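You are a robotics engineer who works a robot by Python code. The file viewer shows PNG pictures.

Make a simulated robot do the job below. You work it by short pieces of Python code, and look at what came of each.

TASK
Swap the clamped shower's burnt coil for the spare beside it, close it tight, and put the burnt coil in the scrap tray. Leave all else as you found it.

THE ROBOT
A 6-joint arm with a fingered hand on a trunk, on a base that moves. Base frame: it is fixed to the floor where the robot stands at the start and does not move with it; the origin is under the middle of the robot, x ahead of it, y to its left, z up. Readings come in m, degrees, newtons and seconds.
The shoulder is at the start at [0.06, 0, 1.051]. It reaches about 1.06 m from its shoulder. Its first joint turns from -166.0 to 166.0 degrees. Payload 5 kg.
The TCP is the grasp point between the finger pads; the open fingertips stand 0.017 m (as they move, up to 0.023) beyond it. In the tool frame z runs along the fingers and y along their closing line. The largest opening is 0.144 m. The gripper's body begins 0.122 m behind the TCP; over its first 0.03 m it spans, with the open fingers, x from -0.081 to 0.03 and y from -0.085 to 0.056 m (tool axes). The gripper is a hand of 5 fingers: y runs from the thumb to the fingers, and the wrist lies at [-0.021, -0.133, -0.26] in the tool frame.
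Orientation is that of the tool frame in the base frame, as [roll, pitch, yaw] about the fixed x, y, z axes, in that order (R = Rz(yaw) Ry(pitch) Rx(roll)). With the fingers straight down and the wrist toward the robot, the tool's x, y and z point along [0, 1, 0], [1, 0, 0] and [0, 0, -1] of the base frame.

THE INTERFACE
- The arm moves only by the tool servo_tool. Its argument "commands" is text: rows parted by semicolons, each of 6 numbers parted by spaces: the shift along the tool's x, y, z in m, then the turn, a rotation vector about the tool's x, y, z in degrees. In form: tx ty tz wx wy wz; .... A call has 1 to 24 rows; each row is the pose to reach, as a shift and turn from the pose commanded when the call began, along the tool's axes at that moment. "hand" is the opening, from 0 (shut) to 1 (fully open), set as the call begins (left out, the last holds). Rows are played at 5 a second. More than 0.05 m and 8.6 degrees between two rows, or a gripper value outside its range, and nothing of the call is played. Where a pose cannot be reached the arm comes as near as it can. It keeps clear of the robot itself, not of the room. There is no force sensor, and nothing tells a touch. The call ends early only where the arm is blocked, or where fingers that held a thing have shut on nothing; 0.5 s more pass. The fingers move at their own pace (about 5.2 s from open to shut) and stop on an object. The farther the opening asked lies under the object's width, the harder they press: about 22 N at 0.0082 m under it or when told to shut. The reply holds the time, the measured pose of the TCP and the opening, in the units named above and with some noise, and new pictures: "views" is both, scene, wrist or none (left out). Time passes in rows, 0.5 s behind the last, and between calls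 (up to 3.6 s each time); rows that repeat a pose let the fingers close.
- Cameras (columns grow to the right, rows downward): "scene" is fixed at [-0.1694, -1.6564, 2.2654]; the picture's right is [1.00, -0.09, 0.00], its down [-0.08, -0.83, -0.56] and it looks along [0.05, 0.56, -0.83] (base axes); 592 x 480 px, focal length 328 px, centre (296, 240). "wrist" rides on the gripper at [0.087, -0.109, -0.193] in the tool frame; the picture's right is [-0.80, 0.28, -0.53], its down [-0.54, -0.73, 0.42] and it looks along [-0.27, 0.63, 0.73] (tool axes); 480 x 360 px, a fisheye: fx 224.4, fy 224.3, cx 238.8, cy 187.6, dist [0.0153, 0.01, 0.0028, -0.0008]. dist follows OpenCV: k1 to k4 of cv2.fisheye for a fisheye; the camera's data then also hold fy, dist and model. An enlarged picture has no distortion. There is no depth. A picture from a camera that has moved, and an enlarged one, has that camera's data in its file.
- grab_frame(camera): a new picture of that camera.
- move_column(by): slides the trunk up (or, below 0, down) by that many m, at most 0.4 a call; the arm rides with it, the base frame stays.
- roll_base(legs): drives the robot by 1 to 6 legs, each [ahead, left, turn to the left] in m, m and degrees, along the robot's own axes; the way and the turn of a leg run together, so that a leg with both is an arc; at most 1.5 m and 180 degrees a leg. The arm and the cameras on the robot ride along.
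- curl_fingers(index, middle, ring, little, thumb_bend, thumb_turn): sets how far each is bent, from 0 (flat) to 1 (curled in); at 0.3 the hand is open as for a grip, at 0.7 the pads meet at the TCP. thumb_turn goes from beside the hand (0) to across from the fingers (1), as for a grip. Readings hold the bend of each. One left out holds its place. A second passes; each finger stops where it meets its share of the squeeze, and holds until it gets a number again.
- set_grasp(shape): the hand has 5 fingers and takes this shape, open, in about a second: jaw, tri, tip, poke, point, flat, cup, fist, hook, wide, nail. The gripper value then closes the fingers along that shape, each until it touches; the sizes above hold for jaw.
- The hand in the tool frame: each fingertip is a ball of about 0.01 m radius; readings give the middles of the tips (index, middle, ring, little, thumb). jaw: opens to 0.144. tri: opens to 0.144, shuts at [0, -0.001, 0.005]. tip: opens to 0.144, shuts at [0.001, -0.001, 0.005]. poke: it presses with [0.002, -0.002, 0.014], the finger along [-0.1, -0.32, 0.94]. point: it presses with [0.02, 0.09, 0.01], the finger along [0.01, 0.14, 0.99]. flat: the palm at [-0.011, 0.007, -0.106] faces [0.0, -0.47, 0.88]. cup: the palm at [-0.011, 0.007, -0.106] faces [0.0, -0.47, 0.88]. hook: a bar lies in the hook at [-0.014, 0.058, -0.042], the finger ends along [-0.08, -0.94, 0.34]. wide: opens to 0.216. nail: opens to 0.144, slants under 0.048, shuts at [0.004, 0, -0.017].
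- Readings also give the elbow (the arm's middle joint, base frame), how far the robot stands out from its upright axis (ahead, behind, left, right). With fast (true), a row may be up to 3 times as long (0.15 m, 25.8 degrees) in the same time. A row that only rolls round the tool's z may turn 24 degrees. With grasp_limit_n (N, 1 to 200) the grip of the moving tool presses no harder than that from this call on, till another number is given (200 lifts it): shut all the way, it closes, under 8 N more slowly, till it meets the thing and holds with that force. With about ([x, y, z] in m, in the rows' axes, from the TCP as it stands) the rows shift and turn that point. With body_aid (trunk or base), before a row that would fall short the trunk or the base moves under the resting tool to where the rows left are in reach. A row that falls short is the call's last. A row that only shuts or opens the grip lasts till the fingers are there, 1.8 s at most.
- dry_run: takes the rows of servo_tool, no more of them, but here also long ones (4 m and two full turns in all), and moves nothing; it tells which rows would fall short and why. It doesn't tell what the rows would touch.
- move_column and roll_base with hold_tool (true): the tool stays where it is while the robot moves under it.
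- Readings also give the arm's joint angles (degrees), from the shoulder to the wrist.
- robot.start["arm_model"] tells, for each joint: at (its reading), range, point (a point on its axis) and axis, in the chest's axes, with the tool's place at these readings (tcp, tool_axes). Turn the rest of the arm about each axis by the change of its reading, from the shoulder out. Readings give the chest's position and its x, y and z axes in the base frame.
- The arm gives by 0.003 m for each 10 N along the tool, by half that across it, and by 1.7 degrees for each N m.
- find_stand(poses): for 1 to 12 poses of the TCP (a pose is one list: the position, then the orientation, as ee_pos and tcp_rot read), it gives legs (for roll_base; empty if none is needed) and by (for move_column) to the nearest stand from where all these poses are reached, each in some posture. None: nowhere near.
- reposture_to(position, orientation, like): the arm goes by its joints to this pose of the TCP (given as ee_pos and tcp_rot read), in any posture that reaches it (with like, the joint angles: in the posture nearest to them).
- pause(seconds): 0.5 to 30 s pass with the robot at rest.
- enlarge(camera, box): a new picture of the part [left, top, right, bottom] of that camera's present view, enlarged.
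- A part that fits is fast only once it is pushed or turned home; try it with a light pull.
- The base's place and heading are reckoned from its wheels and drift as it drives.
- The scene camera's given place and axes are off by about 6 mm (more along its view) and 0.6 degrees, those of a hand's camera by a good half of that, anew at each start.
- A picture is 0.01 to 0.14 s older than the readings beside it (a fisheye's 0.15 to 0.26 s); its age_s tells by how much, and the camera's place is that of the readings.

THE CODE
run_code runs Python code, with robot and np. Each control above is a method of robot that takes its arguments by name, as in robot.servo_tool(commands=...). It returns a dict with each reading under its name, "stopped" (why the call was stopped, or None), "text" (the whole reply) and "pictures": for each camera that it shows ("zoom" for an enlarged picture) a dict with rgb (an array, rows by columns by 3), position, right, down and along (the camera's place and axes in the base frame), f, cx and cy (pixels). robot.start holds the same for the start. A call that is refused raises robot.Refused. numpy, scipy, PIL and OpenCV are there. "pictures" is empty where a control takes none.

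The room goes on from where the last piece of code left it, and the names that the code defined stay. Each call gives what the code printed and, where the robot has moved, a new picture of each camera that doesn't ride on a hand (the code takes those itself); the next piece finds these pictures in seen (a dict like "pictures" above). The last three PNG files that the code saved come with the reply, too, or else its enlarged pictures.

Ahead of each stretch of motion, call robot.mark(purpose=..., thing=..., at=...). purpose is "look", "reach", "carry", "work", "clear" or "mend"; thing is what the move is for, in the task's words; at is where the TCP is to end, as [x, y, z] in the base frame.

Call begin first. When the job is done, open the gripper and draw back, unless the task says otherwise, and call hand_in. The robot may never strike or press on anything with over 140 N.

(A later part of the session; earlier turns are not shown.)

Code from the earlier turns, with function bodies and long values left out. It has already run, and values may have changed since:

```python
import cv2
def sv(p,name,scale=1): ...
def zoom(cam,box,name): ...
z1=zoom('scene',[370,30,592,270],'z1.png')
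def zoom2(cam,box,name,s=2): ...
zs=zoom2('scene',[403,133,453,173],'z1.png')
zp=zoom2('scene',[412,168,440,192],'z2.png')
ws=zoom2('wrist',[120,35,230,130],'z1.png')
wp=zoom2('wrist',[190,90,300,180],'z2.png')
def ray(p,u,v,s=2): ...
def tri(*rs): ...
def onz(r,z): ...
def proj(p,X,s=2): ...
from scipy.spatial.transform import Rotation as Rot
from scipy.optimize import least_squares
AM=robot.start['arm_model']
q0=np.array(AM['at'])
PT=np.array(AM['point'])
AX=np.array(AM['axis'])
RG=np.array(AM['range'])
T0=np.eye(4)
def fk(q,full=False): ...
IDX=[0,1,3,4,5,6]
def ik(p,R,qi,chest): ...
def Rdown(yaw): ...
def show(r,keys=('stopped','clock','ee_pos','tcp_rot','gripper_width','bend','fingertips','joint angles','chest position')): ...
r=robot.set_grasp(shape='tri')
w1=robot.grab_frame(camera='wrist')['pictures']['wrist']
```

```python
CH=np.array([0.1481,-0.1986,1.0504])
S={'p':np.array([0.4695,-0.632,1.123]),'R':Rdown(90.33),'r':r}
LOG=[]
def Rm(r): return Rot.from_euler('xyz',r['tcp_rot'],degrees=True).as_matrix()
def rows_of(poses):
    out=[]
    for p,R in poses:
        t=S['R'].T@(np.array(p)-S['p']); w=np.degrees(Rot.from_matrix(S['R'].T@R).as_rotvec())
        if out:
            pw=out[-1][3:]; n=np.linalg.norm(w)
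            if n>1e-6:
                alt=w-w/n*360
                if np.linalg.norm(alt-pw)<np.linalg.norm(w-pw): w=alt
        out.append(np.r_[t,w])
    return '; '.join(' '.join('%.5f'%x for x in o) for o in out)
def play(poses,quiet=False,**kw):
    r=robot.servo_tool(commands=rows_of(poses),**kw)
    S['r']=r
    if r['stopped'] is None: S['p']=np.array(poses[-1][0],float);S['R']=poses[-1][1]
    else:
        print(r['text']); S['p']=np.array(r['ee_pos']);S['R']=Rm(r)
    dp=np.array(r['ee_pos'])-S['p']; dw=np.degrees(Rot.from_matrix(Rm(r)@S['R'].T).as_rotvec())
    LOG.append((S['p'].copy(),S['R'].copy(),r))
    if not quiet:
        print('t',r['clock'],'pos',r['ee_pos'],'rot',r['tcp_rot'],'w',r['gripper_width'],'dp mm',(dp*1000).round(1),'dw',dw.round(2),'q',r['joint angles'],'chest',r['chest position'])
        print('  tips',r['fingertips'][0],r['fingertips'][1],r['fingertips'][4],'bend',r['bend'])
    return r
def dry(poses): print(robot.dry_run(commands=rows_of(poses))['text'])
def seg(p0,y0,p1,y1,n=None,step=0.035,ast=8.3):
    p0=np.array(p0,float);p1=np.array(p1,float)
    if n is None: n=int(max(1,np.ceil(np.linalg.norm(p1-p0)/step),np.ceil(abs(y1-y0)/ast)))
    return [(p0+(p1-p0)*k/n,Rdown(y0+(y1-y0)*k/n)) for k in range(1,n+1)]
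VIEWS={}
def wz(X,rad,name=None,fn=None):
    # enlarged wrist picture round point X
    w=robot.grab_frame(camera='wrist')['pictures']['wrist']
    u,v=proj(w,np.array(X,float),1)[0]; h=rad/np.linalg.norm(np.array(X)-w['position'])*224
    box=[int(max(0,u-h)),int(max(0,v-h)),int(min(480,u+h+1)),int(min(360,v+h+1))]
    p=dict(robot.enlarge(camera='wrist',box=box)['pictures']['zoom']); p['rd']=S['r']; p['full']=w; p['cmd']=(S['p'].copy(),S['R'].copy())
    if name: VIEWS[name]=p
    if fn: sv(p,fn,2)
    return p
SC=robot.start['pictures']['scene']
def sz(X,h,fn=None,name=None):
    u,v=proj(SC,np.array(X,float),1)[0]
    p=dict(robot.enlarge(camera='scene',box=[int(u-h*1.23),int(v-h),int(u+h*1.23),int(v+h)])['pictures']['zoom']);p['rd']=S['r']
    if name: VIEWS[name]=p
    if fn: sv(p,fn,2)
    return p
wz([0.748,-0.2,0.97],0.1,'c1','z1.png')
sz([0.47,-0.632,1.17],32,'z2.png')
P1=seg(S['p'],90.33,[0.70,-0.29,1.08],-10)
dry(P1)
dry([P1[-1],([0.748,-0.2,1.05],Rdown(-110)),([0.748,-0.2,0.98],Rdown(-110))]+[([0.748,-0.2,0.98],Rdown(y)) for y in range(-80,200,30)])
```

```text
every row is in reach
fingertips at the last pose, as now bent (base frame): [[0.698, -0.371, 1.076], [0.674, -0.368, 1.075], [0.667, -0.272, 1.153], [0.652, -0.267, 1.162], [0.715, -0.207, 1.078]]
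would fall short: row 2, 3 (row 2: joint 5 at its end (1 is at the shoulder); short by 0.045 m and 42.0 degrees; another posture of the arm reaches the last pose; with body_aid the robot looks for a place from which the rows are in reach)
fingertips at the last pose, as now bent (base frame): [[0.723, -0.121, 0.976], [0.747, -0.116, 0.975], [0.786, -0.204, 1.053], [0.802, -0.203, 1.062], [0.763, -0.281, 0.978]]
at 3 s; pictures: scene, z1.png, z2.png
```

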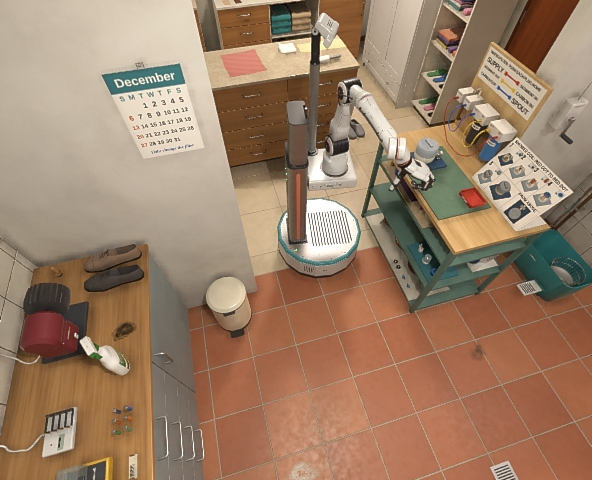

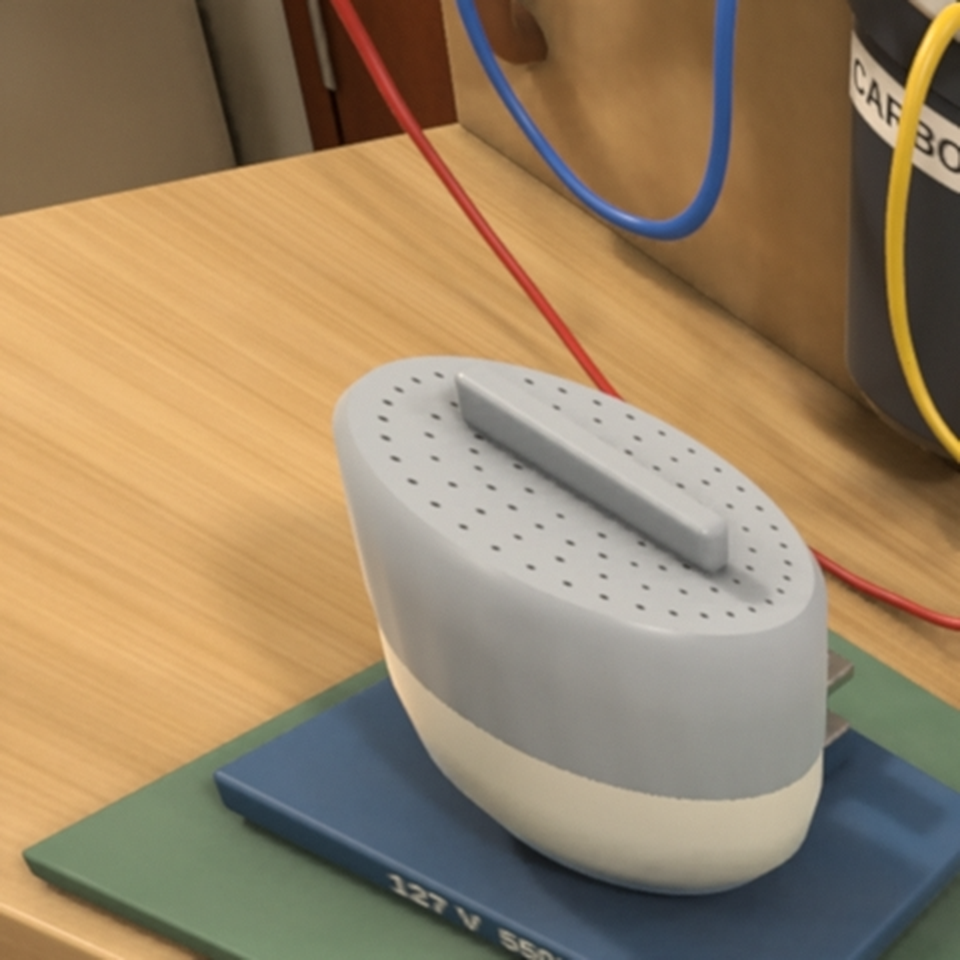

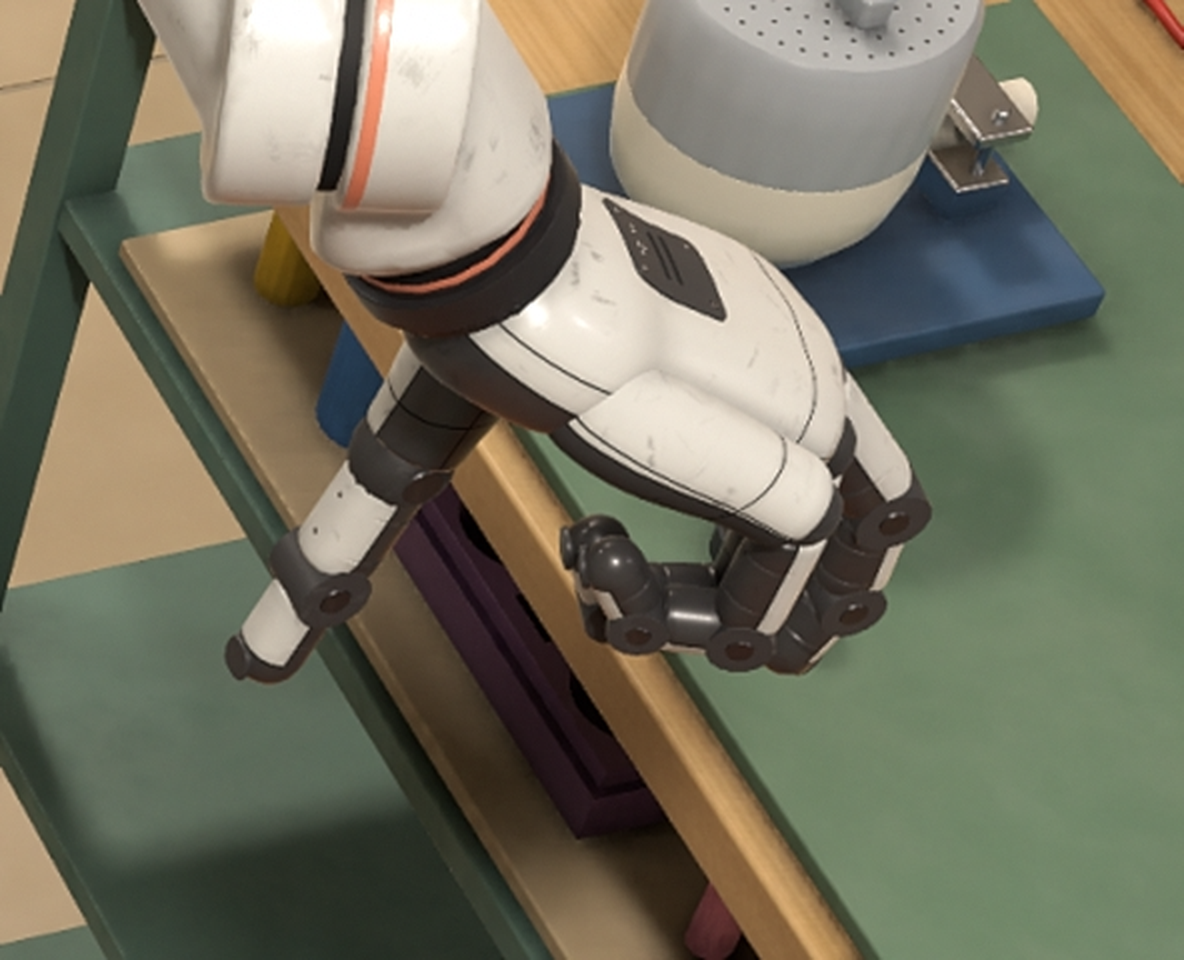

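```python
def simpath(poses,q=None,ch=None,pr=True):
    q=np.array(S['r']['joint angles']) if q is None else q; ch=CH if ch is None else ch
    Q=[];E=[]
    for p,R in poses:
        q,e=ik(np.array(p),R,q,ch);Q.append(q);E.append(e)
    Q=np.array(Q)
    if pr: print('maxerr',round(max(E),4),'min',Q.min(0).round(0),'max',Q.max(0).round(0),'maxstep',np.abs(np.diff(Q,axis=0)).max(0).round(0) if len(Q)>1 else '')
    return Q,E
for dz in (0,0.05):
  for y in (-50,-60,-70,-90,-110):
    print(dz,y,end=' ')
    simpath(P1+seg(P1[-1][0],-10,[0.748,-0.2,1.035],y)+seg([0.748,-0.2,1.035],y,[0.748,-0.2,0.98],y)+seg([0.748,-0.2,0.98],y,[0.748,-0.2,0.98],190)+seg([0.748,-0.2,0.98],190,[0.748,-0.2,1.07],190),ch=CH+[0,0,dz])
```

```text
0 -50 maxerr 0.0 min [ -14.  -20.    0.   67.  -78.   28. -153.] max [ 71.  34.   0. 121.  28. 146. 100.] maxstep [ 9.  6.  0.  7. 16.  9. 23.]
0 -60 maxerr 0.0 min [ -14.  -20.    0.   62.  -82.   28. -153.] max [ 71.  37.   0. 121.  28. 156. 103.] maxstep [ 9.  6.  0.  7. 15.  9. 23.]
0 -70 maxerr 0.0028 min [ -14.  -20.    0.   60.  -84.   28. -153.] max [ 71.  39.   0. 121.  28. 164. 106.] maxstep [ 9.  6.  0.  7. 16.  9. 23.]
0 -90 maxerr 0.0121 min [ -14.  -20.    0.   58.  -84.   28. -153.] max [ 71.  42.   0. 121.  28. 164. 117.] maxstep [ 9.  6.  0.  7. 16. 11. 23.]
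0 -110 maxerr 0.0122 min [ -14.  -20.    0.   57.  -85.   28. -153.] max [ 71.  42.   0. 121.  28. 164. 138.] maxstep [ 9.  6.  0.  7. 16.  9. 23.]
0.05 -50 maxerr 0.0 min [ -14.  -19.    0.   72.  -69.   19. -153.] max [ 71.  37.   0. 126.  35. 134. 108.] maxstep [ 9.  6.  0.  7. 23.  9. 30.]
0.05 -60 maxerr 0.0 min [ -14.  -19.    0.   68.  -69.   19. -153.] max [ 71.  39.   0. 126.  35. 141. 111.] maxstep [ 9.  6.  0.  7. 22.  9. 30.]
0.05 -70 maxerr 0.0 min [ -14.  -19.    0.   64.  -69.   19. -153.] max [ 71.  41.   0. 126.  35. 148. 115.] maxstep [ 9.  6.  0.  7. 22.  9. 30.]
0.05 -90 maxerr 0.0 min [ -14.  -19.    0.   60.  -70.   20. -153.] max [ 71.  43.   0. 126.  35. 155. 128.] maxstep [ 9.  6.  0.  7. 23.  9. 30.]
0.05 -110 maxerr 0.0 min [ -14.  -19.    0.   60.  -70.   19. -153.] max [ 71.  44.   0. 126.  35. 155. 146.] maxstep [ 9.  6.  0.  7. 22.  9. 30.]
at 3 s; pictures: none, as the robot has not moved
```

```python
robot.mark(purpose='reach',thing='shower cap',at=[0.748,-0.2,0.98])
P1=seg(S['p'],90.33,[0.69,-0.29,1.07],-10)
r=play(P1)
wz([0.748,-0.2,0.98],0.08,'c2','z1.png')
wz([0.711,-0.372,0.885],0.045,'s2','z2.png')
sv(VIEWS['c2']['full'],'w.png',2)
```

```text
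t 7.0 pos [0.6887, -0.2875, 1.0715] rot [-179.8, -0.1, -9.8] w 0.1421 dp mm [-1.3  2.5  1.5] dw [ 0.18 -0.13  0.2 ] q [-4.9, 6.3, 0.0, 98.2, -68.7, 105.5, 77.3] chest [0.1492, -0.1987, 1.0513]
  tips [0.0137, 0.0809, 0.0054] [-0.0126, 0.0823, 0.0061] [0.0, -0.0836, 0.0027] bend [0.31, 0.3, 0.95, 0.96, 0.3, 0.97]
at 7 s; pictures: scene, z1.png, z2.png, w.png
```

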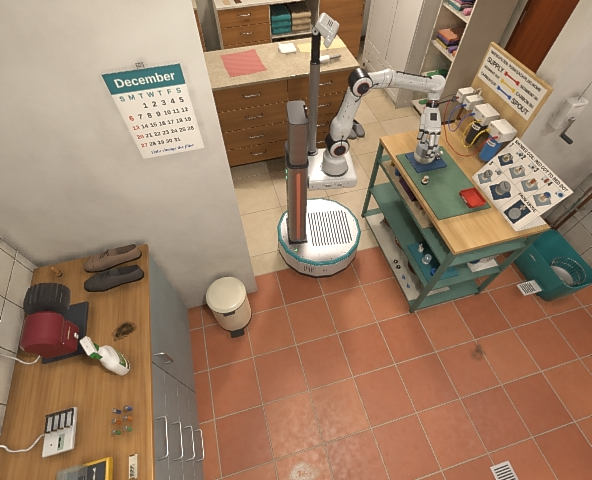

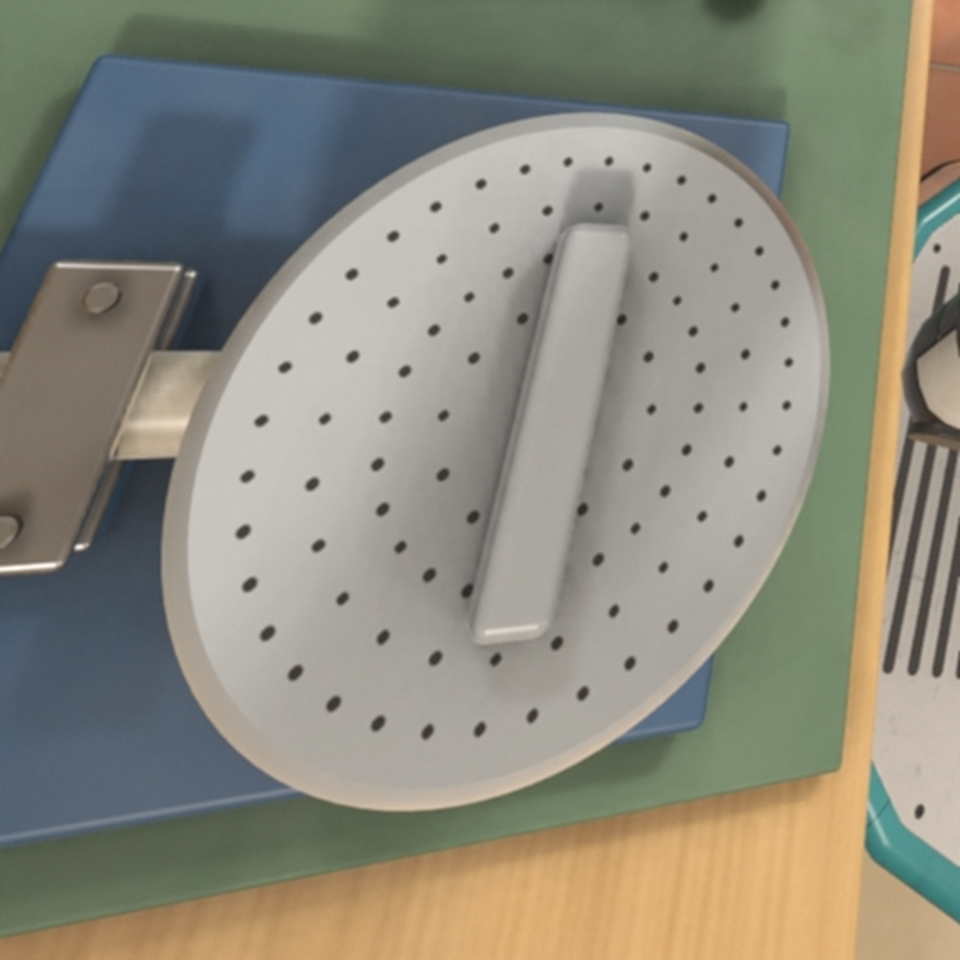

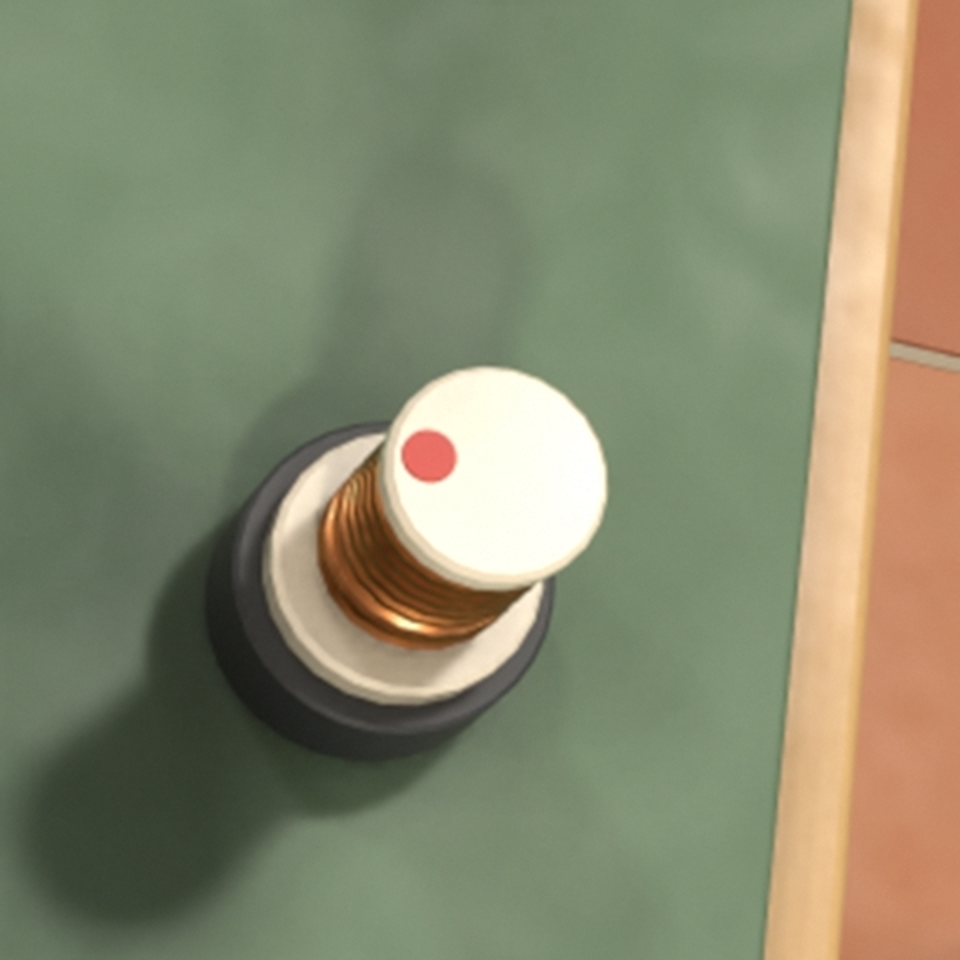

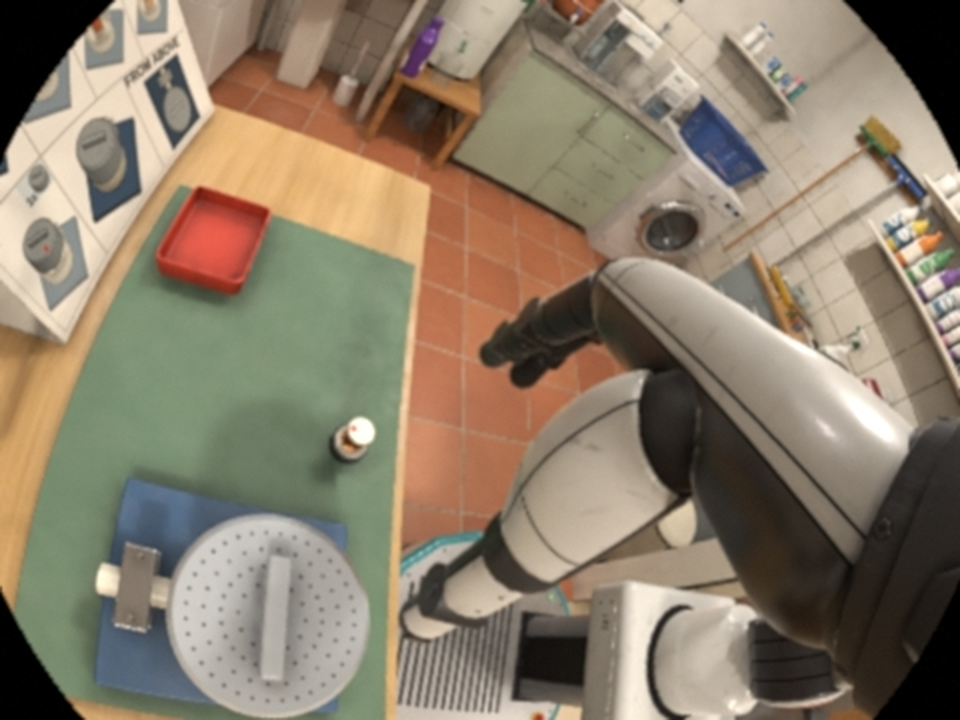

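```python
from scipy import ndimage as ndi
def dots(p,c,z,rmax=0.054,k=15,thr=0.72):
    g=cv2.cvtColor(p['rgb'],cv2.COLOR_RGB2GRAY).astype(np.float32)
    g=cv2.GaussianBlur(g,(0,0),0.6)
    bg=cv2.morphologyEx(g,cv2.MORPH_CLOSE,cv2.getStructuringElement(cv2.MORPH_ELLIPSE,(k,k)))
    q=g/bg; lab,n=ndi.label(q<thr); out=[]
    for i,sl in enumerate(ndi.find_objects(lab)):
        h=sl[0].stop-sl[0].start;w=sl[1].stop-sl[1].start
        if max(h,w)>k or max(h,w)>2.5*min(h,w)+1: continue
        m=ndi.binary_dilation(lab==i+1); wgt=np.clip(0.92-q,0,1)*m
        v,u=ndi.center_of_mass(wgt); X=onz(ray(p,u,v,1),z)
        if np.hypot(*(X[:2]-c))<rmax: out.append((u,v,X[0],X[1]))
    return np.array(out)
D=dots(VIEWS['c2'],np.array([0.748,-0.2]),0.996)
c=np.array([0.748,-0.2])
from scipy.spatial import ConvexHull
H=D[ConvexHull(D[:,2:]).vertices]
s=least_squares(lambda c:np.hypot(H[:,2]-c[0],H[:,3]-c[1])-c[2],[0.745,-0.2,0.05],loss='soft_l1',f_scale=3e-4);print(len(D),len(H),s.x,np.abs(s.fun).max())
c=s.x[:2];rr=np.hypot(*(D[:,2:]-c).T);an=np.degrees(np.arctan2(D[:,3]-c[1],D[:,2]-c[0]))
o=np.argsort(rr);print(rr[o])
for lo,hi in ((0.04,0.05),(0.031,0.04),(0.022,0.031),(0.01,0.022)):
    m=(rr>lo)&(rr<hi);print(m.sum(),rr[m].mean(),np.sort(an[m]).round(1))
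```

```text
75 27 [ 0.7528 -0.193   0.0446] 0.005437449291818622
[0.014  0.0145 0.0155 0.0181 0.0194 0.021  0.022  0.0237 0.0238 0.024  0.0242 0.0243 0.0246 0.0249 0.0251 0.0263 0.0276 0.0277 0.0289 0.0291 0.0303 0.0305
 0.0316 0.0328 0.0335 0.0335 0.0337 0.0337 0.0339 0.034  0.0343 0.0344 0.0346 0.0346 0.0347 0.0348 0.0357 0.036  0.0371 0.0373 0.0385 0.0387 0.0399 0.0401
 0.0413 0.0415 0.0425 0.0425 0.0432 0.0433 0.0433 0.0433 0.0435 0.0435 0.0436 0.0439 0.044  0.0441 0.0441 0.0443 0.0444 0.0446 0.0446 0.0452 0.0454 0.0461
 0.0462 0.047  0.0472 0.048  0.0481 0.0489 0.0491 0.0498 0.05  ]
31 0.044730730811323643 [-174.5 -163.5 -152.4 -141.2 -129.8 -118.7 -107.3  -96.3  -85.4  -74.6  -64.   -53.7  -43.6  -33.6  -13.     0.8   14.4   27.8   40.9   54.1   67.3   80.5
   94.1  108.   122.1  123.6  133.6  143.4  153.7  164.1  174.7]
21 0.03511752595017497 [-175.7 -158.7 -141.5 -124.  -106.6  -89.7  -73.1  -57.2  -41.9  -27.2  -10.9    2.6   15.7   28.6   41.3   53.8   66.4   79.3  136.8  152.   167.8]
16 0.026066514165848896 [-177.9 -160.3 -141.9 -123.5 -105.4  -54.8  -39.1  -24.7   -6.7   18.1   41.8   65.2  119.7  134.1  149.2  165.2]
6 0.017073761216066866 [-143.2 -102.3  -33.8  114.9  143.5  177.2]
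at 7 s; pictures: none, as the robot has not moved
```

```python
D=dots(VIEWS['c2'],np.array([0.755,-0.188]),0.996,rmax=0.053)
H=D[ConvexHull(D[:,2:]).vertices]
s=least_squares(lambda c:np.hypot(H[:,2]-c[0],H[:,3]-c[1])-c[2],[0.745,-0.2,0.05],loss='soft_l1',f_scale=3e-4);print(len(D),len(H),s.x,np.abs(s.fun).max())
c=s.x[:2];rr=np.hypot(*(D[:,2:]-c).T);an=np.degrees(np.arctan2(D[:,3]-c[1],D[:,2]-c[0]))
o=np.argsort(rr);print(rr[o])
for lo,hi in ((0.042,0.05),(0.032,0.042),(0.022,0.032),(0.01,0.022)):
    m=(rr>lo)&(rr<hi);print(m.sum(),rr[m].mean(),np.sort(an[m]).round(1))
c1=VIEWS['c1'];c2=VIEWS['c2']
print(tri(ray(c1,217,775),ray(c2,703,722)),tri(ray(c1,25,853),ray(c2,841,768)))
print(tri(ray(ws,275,632),ray(c2,703,722)),tri(ray(ws,153,708),ray(c2,841,768)))
print(tri(ray(zs,55,497),ray(c2,703,722)),tri(ray(zp,656,375),ray(VIEWS['s2'],429,456)),tri(ray(wp,260,398),ray(VIEWS['s2'],429,456)))
for p in (c1,c2):
    R=Rm(p['rd']);print(R.T@(p['position']-p['rd']['ee_pos']),R.T@p['right'],R.T@p['along'])
```

```text
90 36 [ 0.7563 -0.1889  0.0487] 6.440830575220324e-05
[0.0194 0.0194 0.0194 0.0194 0.0194 0.0194 0.0194 0.0195 0.0195 0.0195 0.0291 0.0292 0.0292 0.0292 0.0292 0.0292 0.0292 0.0292 0.0292 0.0292 0.0292 0.0292
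 0.0292 0.0292 0.0292 0.0292 0.0292 0.0293 0.0293 0.0294 0.0389 0.0389 0.0389 0.0389 0.0389 0.0389 0.0389 0.0389 0.0389 0.0389 0.0389 0.0389 0.039  0.039
 0.039  0.039  0.039  0.039  0.039  0.039  0.039  0.039  0.039  0.039  0.0486 0.0486 0.0486 0.0486 0.0486 0.0486 0.0486 0.0486 0.0486 0.0486 0.0486 0.0486
 0.0486 0.0486 0.0486 0.0486 0.0486 0.0486 0.0487 0.0487 0.0487 0.0487 0.0487 0.0487 0.0487 0.0487 0.0487 0.0487 0.0487 0.0487 0.0487 0.0487 0.0487 0.0487
 0.0487 0.0487]
36 0.04865053098611356 [-170.1 -160.1 -150.1 -140.1 -129.9 -120.1 -109.9 -100.   -90.   -80.   -70.   -60.   -50.1  -39.9  -30.1  -20.   -10.    -0.1    9.9   19.9   29.8   39.8
   49.9   59.7   69.9   79.8   89.8   99.8  109.9  119.8  129.8  140.   149.8  159.9  169.9  179.9]
24 0.03893957535961828 [-170.1 -155.  -140.  -125.  -110.   -95.   -80.   -64.9  -50.   -35.   -20.    -5.1    9.9   24.9   39.8   54.8   69.8   84.8   99.8  114.9  129.8  144.9
  159.9  174.8]
20 0.02920653867617991 [-170.1 -155.  -139.9 -124.9 -110.   -65.2  -49.8  -35.   -20.1   -5.1    9.9   24.9   39.9   54.8   69.7   84.8  129.9  144.8  159.8  174.9]
10 0.019425373313623824 [-170.1 -139.8 -110.1  -50.   -20.1    9.9   39.8   69.7  129.8  159.8]
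(array([ 0.6717, -0.1248,  0.8722]), [0.0054, 0.0054]) (array([ 0.6191, -0.1131,  0.855 ]), [0.0057, 0.0057])
(array([ 0.6689, -0.125 ,  0.8702]), [0.0051, 0.0051]) (array([ 0.6165, -0.1137,  0.8542]), [0.0055, 0.0055])
(array([ 0.6647, -0.119 ,  0.8555]), [0.0025, 0.0025]) (array([ 0.7204, -0.3657,  0.8927]), [0.0001, 0.0001]) (array([ 0.7233, -0.3658,  0.903 ]), [0.0044, 0.0044])
[ 0.0869 -0.1091 -0.1947] [-0.7979  0.2819 -0.5328] [-0.2671  0.627   0.7318]
[ 0.0878 -0.1099 -0.194 ] [-0.7963  0.2826 -0.5349] [-0.2688  0.6268  0.7313]
at 7 s; pictures: none, as the robot has not moved
```

```python
def capmodel(c,R,ph):
    P=[]
    for n,k in ((36,1),(24,.8),(24,.6),(12,.4)):
        a=np.radians(ph+np.arange(n)*360/n);P.append(np.c_[c[0]+R*k*np.cos(a),c[1]+R*k*np.sin(a),np.full(n,c[2])])
    return np.vstack(P)
def camR(p):
    M=np.c_[p['right'],p['down'],p['along']];U,_,V=np.linalg.svd(M);return U@V
def corr(p,d):
    M=camR(p);q=dict(p);q['position']=p['position']+M@d[:3];M=M@Rot.from_rotvec(d[3:]).as_matrix()
    q['right'],q['down'],q['along']=M.T;return q
def match(p,c,z,ph,k=15,thr=0.8,rmax=0.062,R=0.0487):
    D=dots(p,np.array(c),z,rmax=rmax,k=k,thr=thr);best=None
    M0=capmodel([0,0,z],R,ph)[:,:2]
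    from scipy.spatial import cKDTree
    T=cKDTree(M0)
    for dx in np.arange(-.014,.0141,.001):
        for dy in np.arange(-.014,.0141,.001):
            d,_=T.query(D[:,2:]-np.array(c)-[dx,dy]);sc=np.exp(-(d/0.0012)**2).sum()
            if best is None or sc>best[0]: best=(sc,np.array(c)+[dx,dy])
    d,i=T.query(D[:,2:]-best[1]);m=d<0.0022
    Hh,inl=cv2.findHomography(M0[i[m]],D[m,:2],cv2.RANSAC,0.7);inl=inl.ravel()>0
    print('match',len(D),m.sum(),inl.sum(),best)
    return i[m][inl],D[m,:2][inl]
OBS={}
OBS['ws']=(ws,)+match(ws,[0.748,-0.2],0.996,10,k=7,thr=0.85)
OBS['c1']=(c1,)+match(c1,[0.748,-0.2],0.996,10,k=9,thr=0.85)
OBS['c2']=(c2,)+match(c2,[0.756,-0.189],0.996,10)
OBS['zs']=(zs,)+match(zs,[0.745,-0.2],0.996,10,k=11,thr=0.8)
PTS={'pl1':[('ws',ws,275,632),('c1',c1,217,775),('c2',c2,703,722),('zs',zs,55,497)],
     'dot':[('ws',wp,260,398),('c2',VIEWS['s2'],429,456),('zs',zp,656,375)],
     'mat':[('ws',ws,153,708),('c1',c1,25,853),('c2',c2,841,768)]}
def BA():
    names=list(OBS);pn=list(PTS);nv=len(names)
    def un(x): return x[:6],x[6:12],x[12:17],x[17:17+6*nv].reshape(-1,6),x[17+6*nv:].reshape(-1,3)
    def f(x):
        dw,ds,cp,dv,X=un(x);res=[dw/np.r_[[.003]*3,[.006]*3],ds/np.r_[.006,.006,.012,[.0105]*3]]
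        def cam(n,p): return corr(p,(ds if n=='zs' else dw)+dv[names.index(n)])
        M=capmodel(cp[:3],cp[3],cp[4])
        for j,n in enumerate(names):
            p,i,uv=OBS[n];res.append(((proj(cam(n,p),M[i],1)-uv)/0.4).ravel())
            res.append(dv[j]/(np.r_[[.0015]*3,[.002]*3] if n=='ws' else np.r_[[.0004]*3,[.001]*3]))
        for j,k in enumerate(pn):
            for n,p,u,v in PTS[k]: res.append((proj(cam(n,p),X[j],2)[0]-[u,v])/(1 if k=='dot' else 3))
        return np.concatenate(res)
    x0=np.r_[np.zeros(12),0.75,-0.195,0.996,0.0487,10,np.zeros(6*nv),np.concatenate([tri(*[ray(p,u,v) for n,p,u,v in PTS[k]])[0] for k in pn])]
    s=least_squares(f,x0,x_scale='jac');dw,ds,cp,dv,X=un(s.x);sd=np.sqrt(np.diag(np.linalg.inv(s.jac.T@s.jac)))
    print('cost',s.cost,len(s.fun));print('dw',dw[:3]*1e3,np.degrees(dw[3:]),sd[:6]);print('ds',ds[:3]*1e3,np.degrees(ds[3:]));print('cap',cp,sd[12:17]);print(np.c_[dv[:,:3]*1e3,np.degrees(dv[:,3:])]);print(dict(zip(pn,X)))
    return dw,ds,cp
DW,DS,CP=BA()
```

```text
match 70 70 70 (np.float64(57.03298132633821), array([ 0.751, -0.199]))
match 74 73 73 (np.float64(59.01581617261739), array([ 0.756, -0.199]))
match 104 89 89 (np.float64(79.29618683964412), array([ 0.756, -0.189]))
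match 92 82 81 (np.float64(67.1337843074095), array([ 0.741, -0.208]))
cost 25.761293666188696 682
dw [-1.7162  0.6456 -1.7548] [ 0.104  -0.5082  0.2177] [0.0019 0.0017 0.0023 0.0018 0.0016 0.0023]
ds [ 5.0211  0.5886 -0.142 ] [ 0.4684 -0.0183  0.3994]
cap [ 0.7602 -0.1871  0.9912  0.0495  9.9777] [0.0012 0.0014 0.0031 0.0002 0.1699]
[[-0.5816 -1.2038 -0.419   0.193  -0.0718 -0.0125]
 [-0.0768  0.1873  0.1394 -0.0492 -0.0217 -0.0324]
 [ 0.0877 -0.0902 -0.1408  0.0038  0.0255  0.0415]
 [ 0.0223  0.0026 -0.0002  0.0042 -0.0002  0.0036]]
{'pl1': array([ 0.673 , -0.1181,  0.868 ]), 'dot': array([ 0.7277, -0.3602,  0.9008]), 'mat': array([ 0.62  , -0.1064,  0.8504])}
at 7 s; pictures: none, as the robot has not moved
```

```python
r=play(seg(S['p'],-10,[0.761,-0.189,1.04],-50))
c3=wz([0.76,-0.187,0.985],0.075,'c3','z1.png')
sv(c3['full'],'w.png',2)
OBS['c3']=(c3,)+match(c3,[0.758,-0.187],0.993,10)
DW,DS,CP=BA()
sz([0.745,-0.2,1.0],32,'z2.png');
```

```text
t 8.5 pos [0.759, -0.187, 1.041] rot [179.9, -0.2, -50.4] w 0.1421 dp mm [-2.  2.  1.] dw [-0.22 -0.05 -0.4 ] q [-9.7, 35.5, 0.0, 61.8, -83.6, 152.8, 83.2] chest [0.1485, -0.198, 1.0498]
  tips [0.0137, 0.0809, 0.0054] [-0.0126, 0.0823, 0.0061] [0.0, -0.0836, 0.0027] bend [0.31, 0.3, 0.95, 0.96, 0.3, 0.97]
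match 103 78 73 (np.float64(38.269234025845265), array([ 0.761, -0.183]))
cost 215.6525921121533 834
dw [-3.1071 -2.3929 -0.5014] [ 0.0688 -0.418   0.2252] [0.0017 0.0015 0.0022 0.0015 0.0014 0.0019]
ds [-1.137  -5.5399 10.1191] [0.486  0.2318 0.8026]
cap [ 0.763  -0.1893  0.9917  0.0493  9.4709] [0.0008 0.0009 0.003  0.0001 0.1387]
[[-0.4346 -2.0305  0.5525 -0.0081  0.0041  0.2951]
 [ 0.1476  0.3856  0.1108 -0.261   0.043   0.1922]
 [-0.6695  0.122  -0.4076 -0.2175  0.1353  0.3548]
 [-0.0051 -0.0246  0.0112  0.0044  0.0021  0.0073]
 [ 0.4976 -0.4057  0.2485  0.4825 -0.1909 -0.6145]]
{'pl1': array([ 0.6766, -0.1199,  0.869 ]), 'dot': array([ 0.7292, -0.3613,  0.9017]), 'mat': array([ 0.6239, -0.1078,  0.8514])}
at 8 s; pictures: scene, z1.png, w.png, z2.png
```

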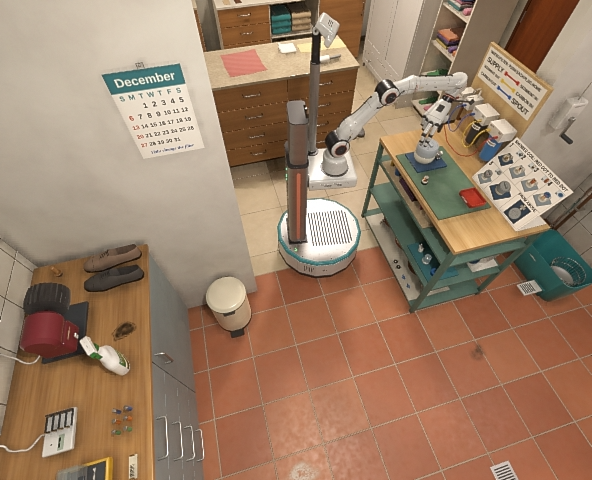

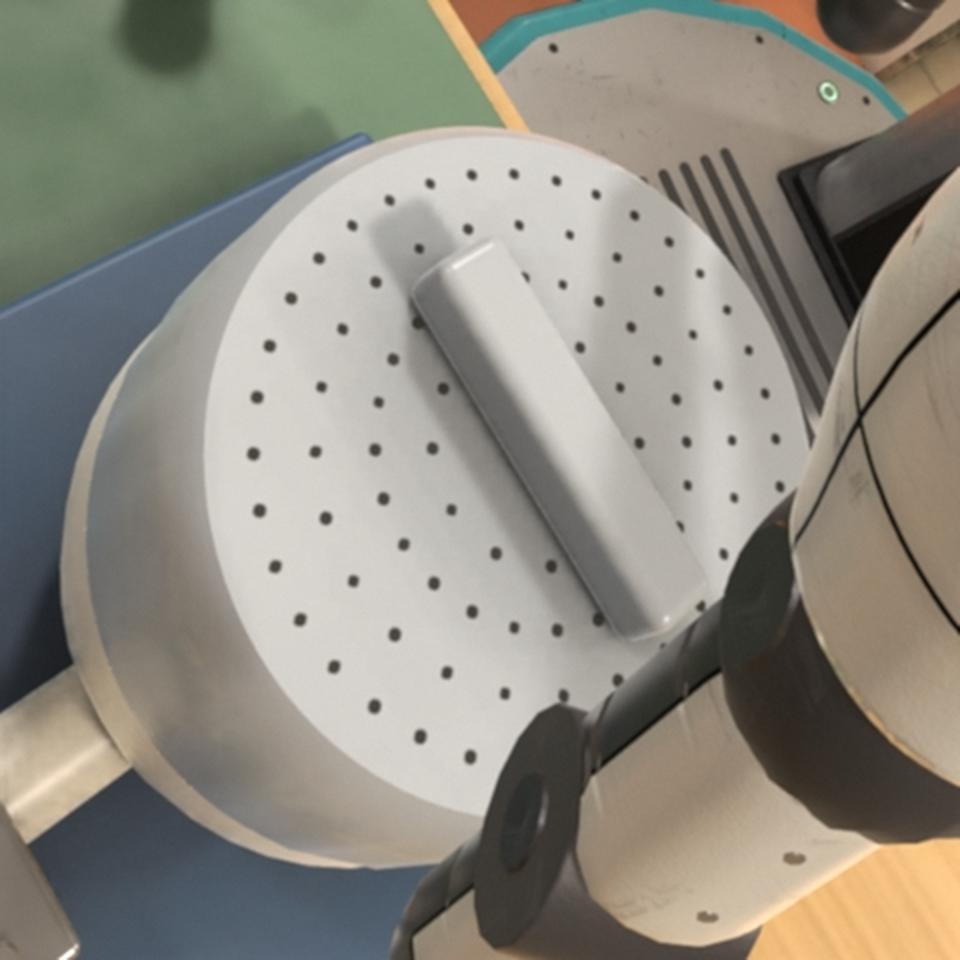

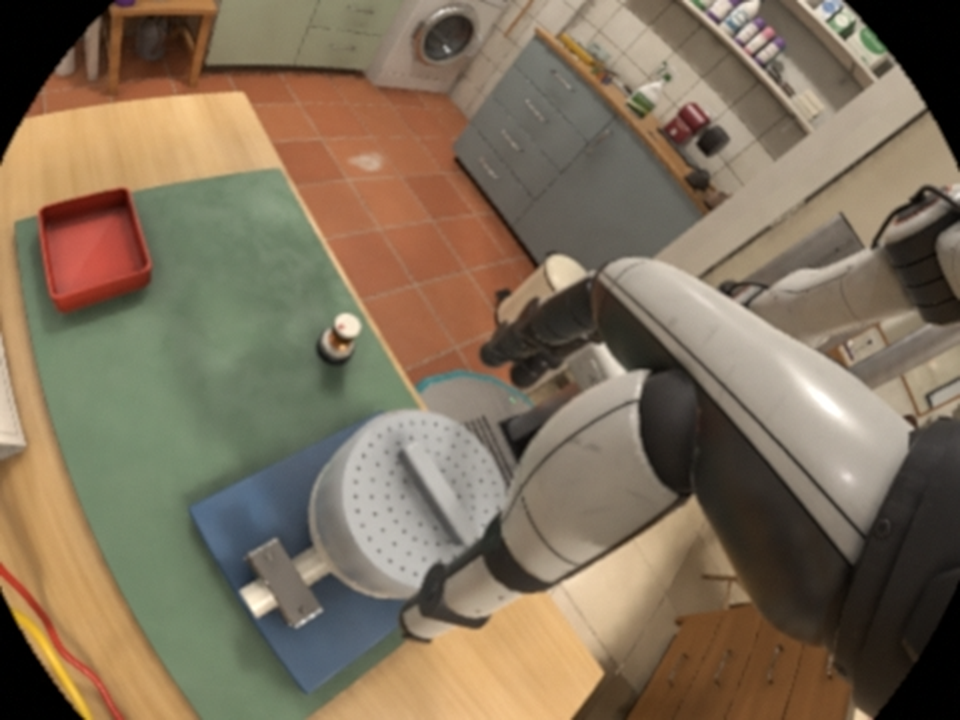

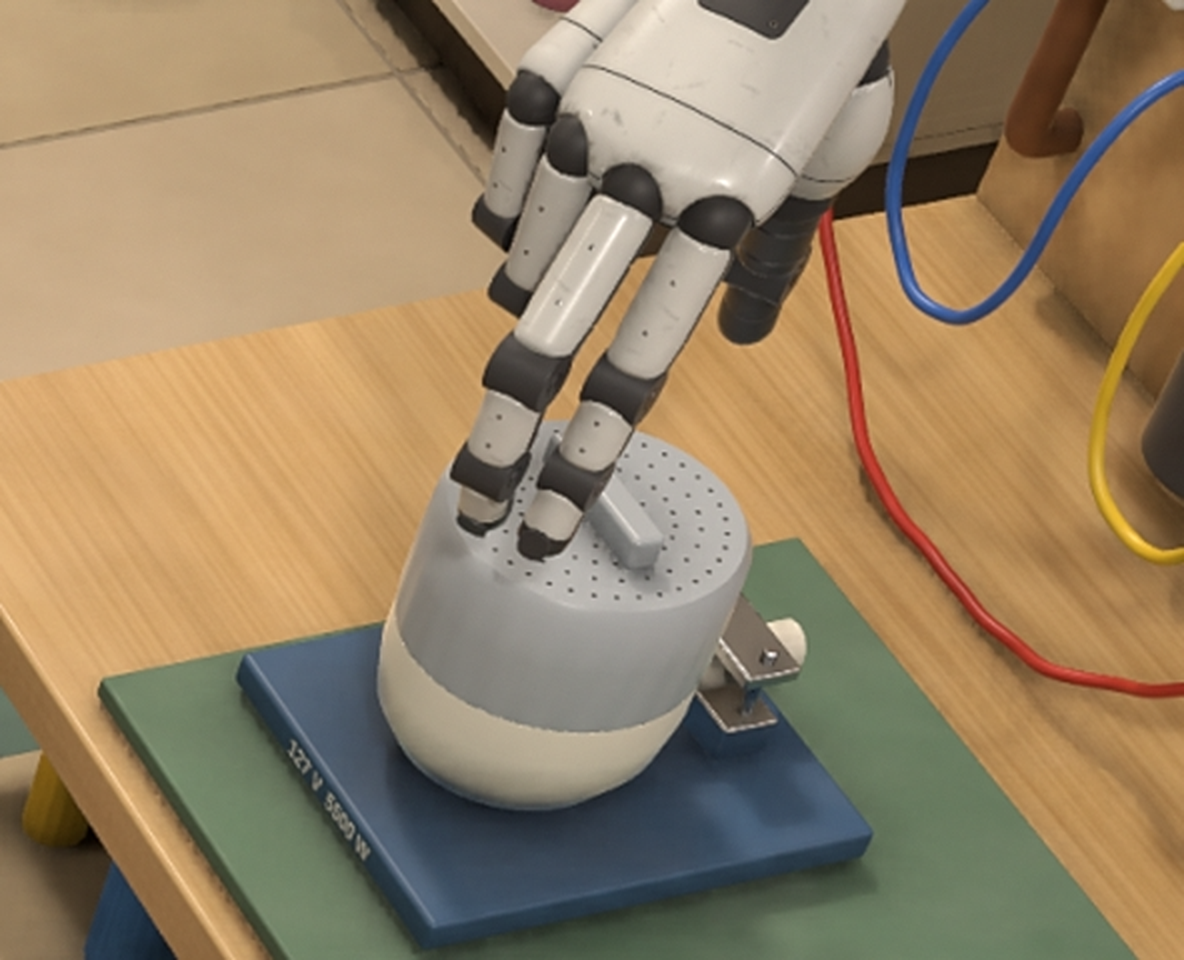

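```python
c3b=wz([0.76,-0.187,0.985],0.075,'c3b')
print(c3['position'],c3['along'],c3['age_s'],c3['f'],c3['cx']);print(c3b['position'],c3b['along'],c3b['age_s'],c3b['f'],c3b['cx'])
a=dots(c3,np.array([0.761,-0.183]),0.993,rmax=0.052);b=dots(c3b,np.array([0.761,-0.183]),0.993,rmax=0.052)
print(a[:4],b[:4])
print(robot.dry_run(commands='0 0 0 0 0 0')['text'])
```

```text
[ 0.8996 -0.1833  1.2363] [-0.6516 -0.1974 -0.7324] 0.236 789.7 351.7
[ 0.8996 -0.1833  1.2363] [-0.6516 -0.1974 -0.7324] 0.236 789.7 351.7
[[235.4847  87.0526   0.7514  -0.2306]
 [256.5264  86.5898   0.7433  -0.2282]
 [277.7608  90.0122   0.7354  -0.2243]
 [214.6177  91.4008   0.7599  -0.2315]] [[235.4857  87.049    0.7514  -0.2306]
 [256.5352  86.5907   0.7433  -0.2282]
 [277.7655  90.0244   0.7354  -0.2243]
 [214.6173  91.4016   0.7599  -0.2315]]
every row is in reach
fingertips at the last pose, as now bent (base frame): [[0.708, -0.25, 1.036], [0.69, -0.231, 1.035], [0.747, -0.155, 1.119], [0.737, -0.141, 1.129], [0.825, -0.135, 1.038]]
at 8 s; pictures: scene, 039_zoom.png
```

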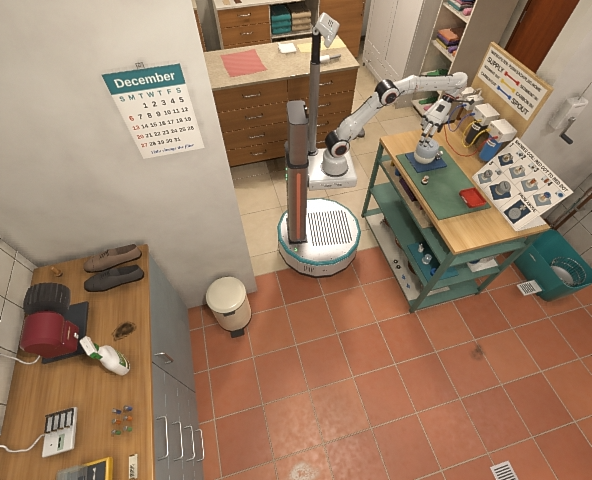

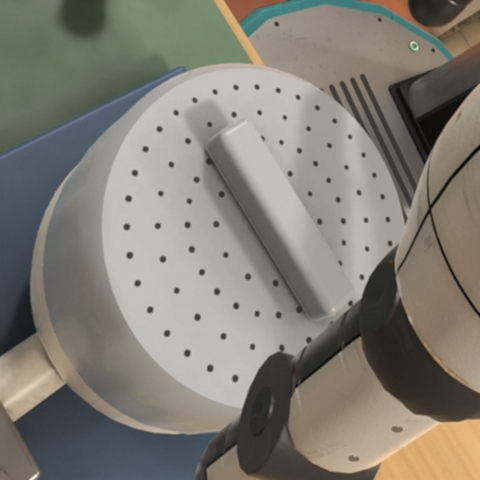

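```python
def settle(t=0.5):
    r=robot.pause(seconds=t);S['r']=r
    dp=np.array(r['ee_pos'])-S['p']; dw=np.degrees(Rot.from_matrix(Rm(r)@S['R'].T).as_rotvec())
    LOG.append((S['p'].copy(),S['R'].copy(),r))
    print('settled',r['ee_pos'],r['tcp_rot'],'w',r['gripper_width'],'dp',(dp*1000).round(1),'dw',dw.round(2));return r
settle()
c3=wz([0.76,-0.187,0.985],0.075,'c3');print(c3['position'],c3['along'])
OBS['c3']=(c3,)+match(c3,[0.758,-0.187],0.993,10)
s3=wz([0.722,-0.36,0.885],0.045,'s3','z1.png')
DW,DS,CP=BA()
```

```text
settled [0.7592, -0.1873, 1.0413] [-179.8, -0.1, -50.2] w 0.1421 dp [-1.8  1.7  1.3] dw [ 0.05 -0.22 -0.2 ]
[ 0.8975 -0.1841  1.2372] [-0.6506 -0.1958 -0.7338]
match 108 79 74 (np.float64(48.41382156248477), array([ 0.756, -0.187]))
cost 31.274182865083223 836
dw [-1.0642  0.9178 -1.5666] [ 0.1634 -0.5171  0.172 ] [0.0017 0.0015 0.0022 0.0015 0.0014 0.0019]
ds [7.4862 0.8894 0.7528] [ 0.4642 -0.0641  0.3207]
cap [ 0.7594 -0.1875  0.9918  0.0494 10.0747] [0.0008 0.0009 0.003  0.0001 0.1386]
[[-0.3602 -0.994  -0.4617  0.1852 -0.0843 -0.034 ]
 [-0.1477  0.1552  0.0892 -0.0474 -0.0432 -0.0455]
 [ 0.2868 -0.2923 -0.1323  0.0244  0.0268  0.0198]
 [ 0.0333  0.004   0.0008  0.0042 -0.0006  0.0029]
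 [-0.1324  0.2241  0.0481 -0.0187  0.0231  0.039 ]]
{'pl1': array([ 0.6721, -0.1188,  0.8688]), 'dot': array([ 0.7271, -0.3605,  0.9017]), 'mat': array([ 0.6191, -0.1072,  0.8513])}
at 9 s; pictures: scene, z1.png
```

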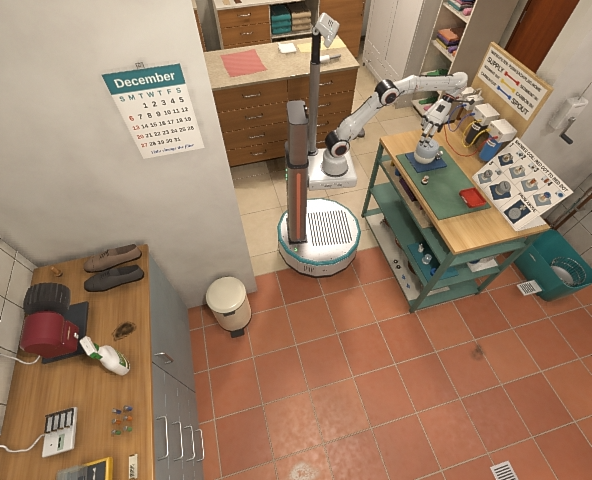

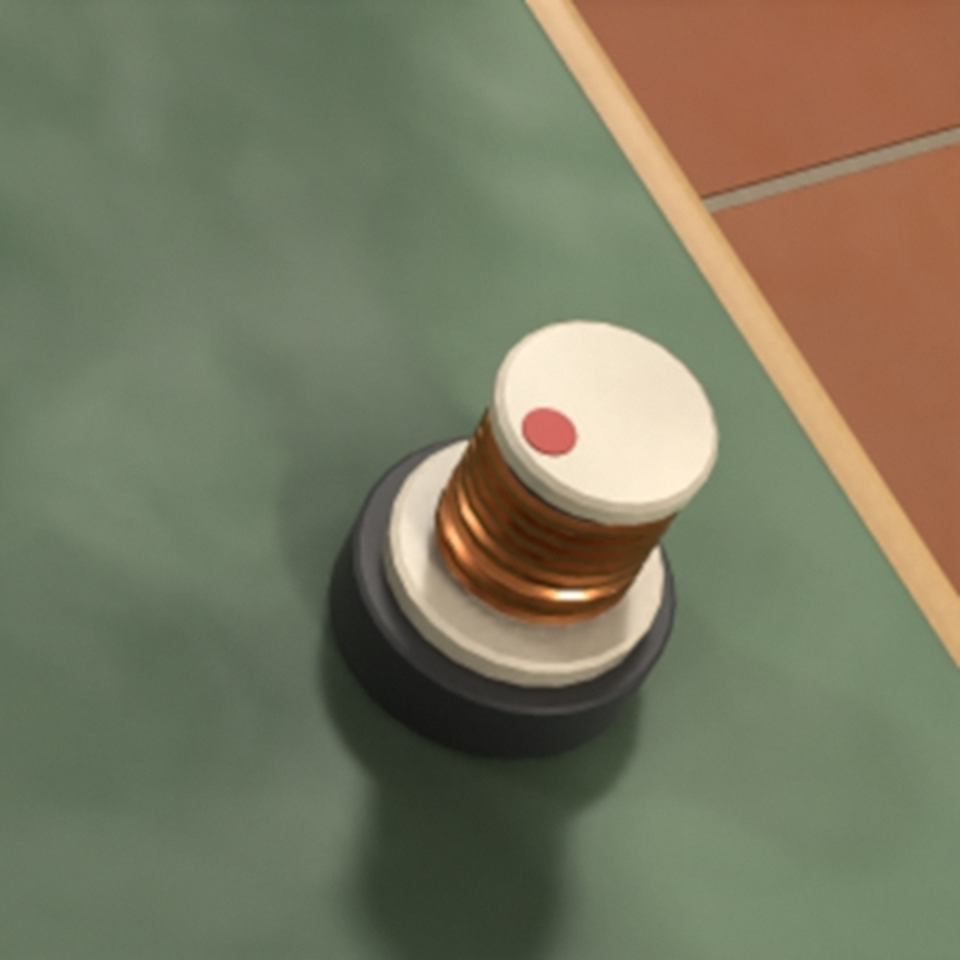

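```python
PTS['dot'].append(('c3',s3,550,432))
DW,DS,CP=BA()
def W(p): return corr(p,DW)
def SCN(p): return corr(p,DS)
print('rib',tri(ray(W(c2),597,230),ray(W(c1),713,527),ray(SCN(zs),695,314)),tri(ray(W(c2),512,630),ray(W(c1),468,374),ray(SCN(zs),565,143)))
C=CP[:2].copy()
def axdist(p,u,v,C=None):
    C=CP[:2] if C is None else C
    o,d=ray(p,u,v);t=((C-o[:2])@d[:2])/(d[:2]@d[:2]);X=o+t*d;return np.round([np.hypot(*(X[:2]-C)),X[2]],4)
for a in [(337,430),(352,510),(380,625),(826,600),(824,740),(820,790)]: print(axdist(W(c1),*a))
for a in [(365,215),(295,410),(853,345),(775,540)]: print('s',axdist(SCN(zs),*a))
def fitc(obs,x0):
    def f(x): return [np.hypot(*(onz(ray(p,*a),x[2])[:2]-x[:2]))-x[3] for p,pts in obs for a in pts]
    s=least_squares(f,x0);return s.x,np.abs(s.fun).max()
print('seam',fitc([(W(ws),[(436,480),(480,552),(540,602),(600,630),(660,642),(715,631)]),(SCN(zs),[(303,470),(360,545),(440,591),(560,617),(660,611),(740,580)])],[0.76,-0.187,0.94,0.06]))
```

```text
cost 32.05654465866471 838
dw [-0.7745  0.9359 -1.4168] [ 0.1743 -0.552   0.16  ] [0.0017 0.0015 0.0022 0.0015 0.0013 0.0018]
ds [8.0259 1.0723 0.8855] [ 0.4649 -0.0758  0.3025]
cap [ 0.7592 -0.1875  0.9919  0.0494 10.1003] [0.0008 0.0009 0.003  0.0001 0.1363]
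[[-0.3673 -0.8654 -0.4529  0.1894 -0.0739 -0.035 ]
 [-0.1854  0.1647  0.0955 -0.0472 -0.0353 -0.0531]
 [ 0.2851 -0.3427 -0.0642  0.0015  0.0192  0.0151]
 [ 0.0357  0.0048  0.001   0.0042 -0.0007  0.0027]
 [-0.0874  0.2561 -0.0242  0.0032  0.0193  0.0513]]
{'pl1': array([ 0.6719, -0.1189,  0.8689]), 'dot': array([ 0.7271, -0.3604,  0.9016]), 'mat': array([ 0.619 , -0.1073,  0.8514])}
rib (array([ 0.7656, -0.22  ,  1.005 ]), [0.0004, 0.0005, 0.0008]) (array([ 0.7535, -0.1546,  1.0051]), [0.0001, 0.0001, 0.0002])
[0.0592 0.99  ]
[0.06   0.9676]
[0.0597 0.9321]
[0.061 0.988]
[0.0619 0.9348]
[0.0611 0.9128]
s [0.0603 0.989 ]
s [0.0597 0.9277]
s [0.0597 0.9924]
s [0.0616 0.9317]
seam (array([ 0.7572, -0.1894,  0.9345,  0.0607]), np.float64(0.0018784573369617433))
at 9 s; pictures: none, as the robot has not moved
```

```python
S['p']=S['p']+np.array([-0.0017,0.002,0.0013]); S['R']=Rot.from_rotvec(np.radians([0.1,-0.17,0])).as_matrix()@S['R']
C=np.array([0.7593,-0.1875])
robot.mark(purpose='reach',thing='shower cap',at=[C[0],C[1],0.976])
r=play([([*C,z],Rdown(-50)) for z in (1.025,1.005,0.99,0.98,0.976)])
r=play([([*C,0.976],Rdown(-50))]*2,hand=0.0)
settle()
sz([0.745,-0.2,1.0],32,'z2.png');p=wz([*C,0.985],0.1,'g1','z1.png')
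```

```text
t 10.5 pos [0.762, -0.189, 0.9761] rot [179.7, 0.3, -50.1] w 0.1421 dp mm [ 2.7 -1.5  0.1] dw [ 0.04  0.42 -0.1 ] q [-9.3, 37.6, 0.0, 67.6, -70.1, 136.9, 97.6] chest [0.1485, -0.198, 1.0498]
  tips [0.0137, 0.0809, 0.0054] [-0.0126, 0.0823, 0.0061] [0.0, -0.0836, 0.0027] bend [0.31, 0.3, 0.95, 0.96, 0.3, 0.97]
t 12.4 pos [0.7619, -0.1889, 0.9762] rot [179.8, 0.3, -50.2] w 0.1145 dp mm [ 2.6 -1.4  0.2] dw [ 0.1   0.35 -0.2 ] q [-9.3, 37.6, 0.0, 67.6, -70.0, 136.9, 97.6] chest [0.1485, -0.198, 1.0498]
  tips [0.0128, 0.0672, 0.0042] [-0.0131, 0.0678, 0.0059] [0.0, -0.0692, 0.0043] bend [0.39, 0.38, 0.99, 1.0, 0.38, 0.98]
settled [0.7619, -0.1889, 0.9762] [179.9, 0.4, -50.2] w 0.1145 dp [ 2.6 -1.4  0.2] dw [ 0.24  0.33 -0.2 ]
at 13 s; pictures: scene, z2.png, z1.png
```

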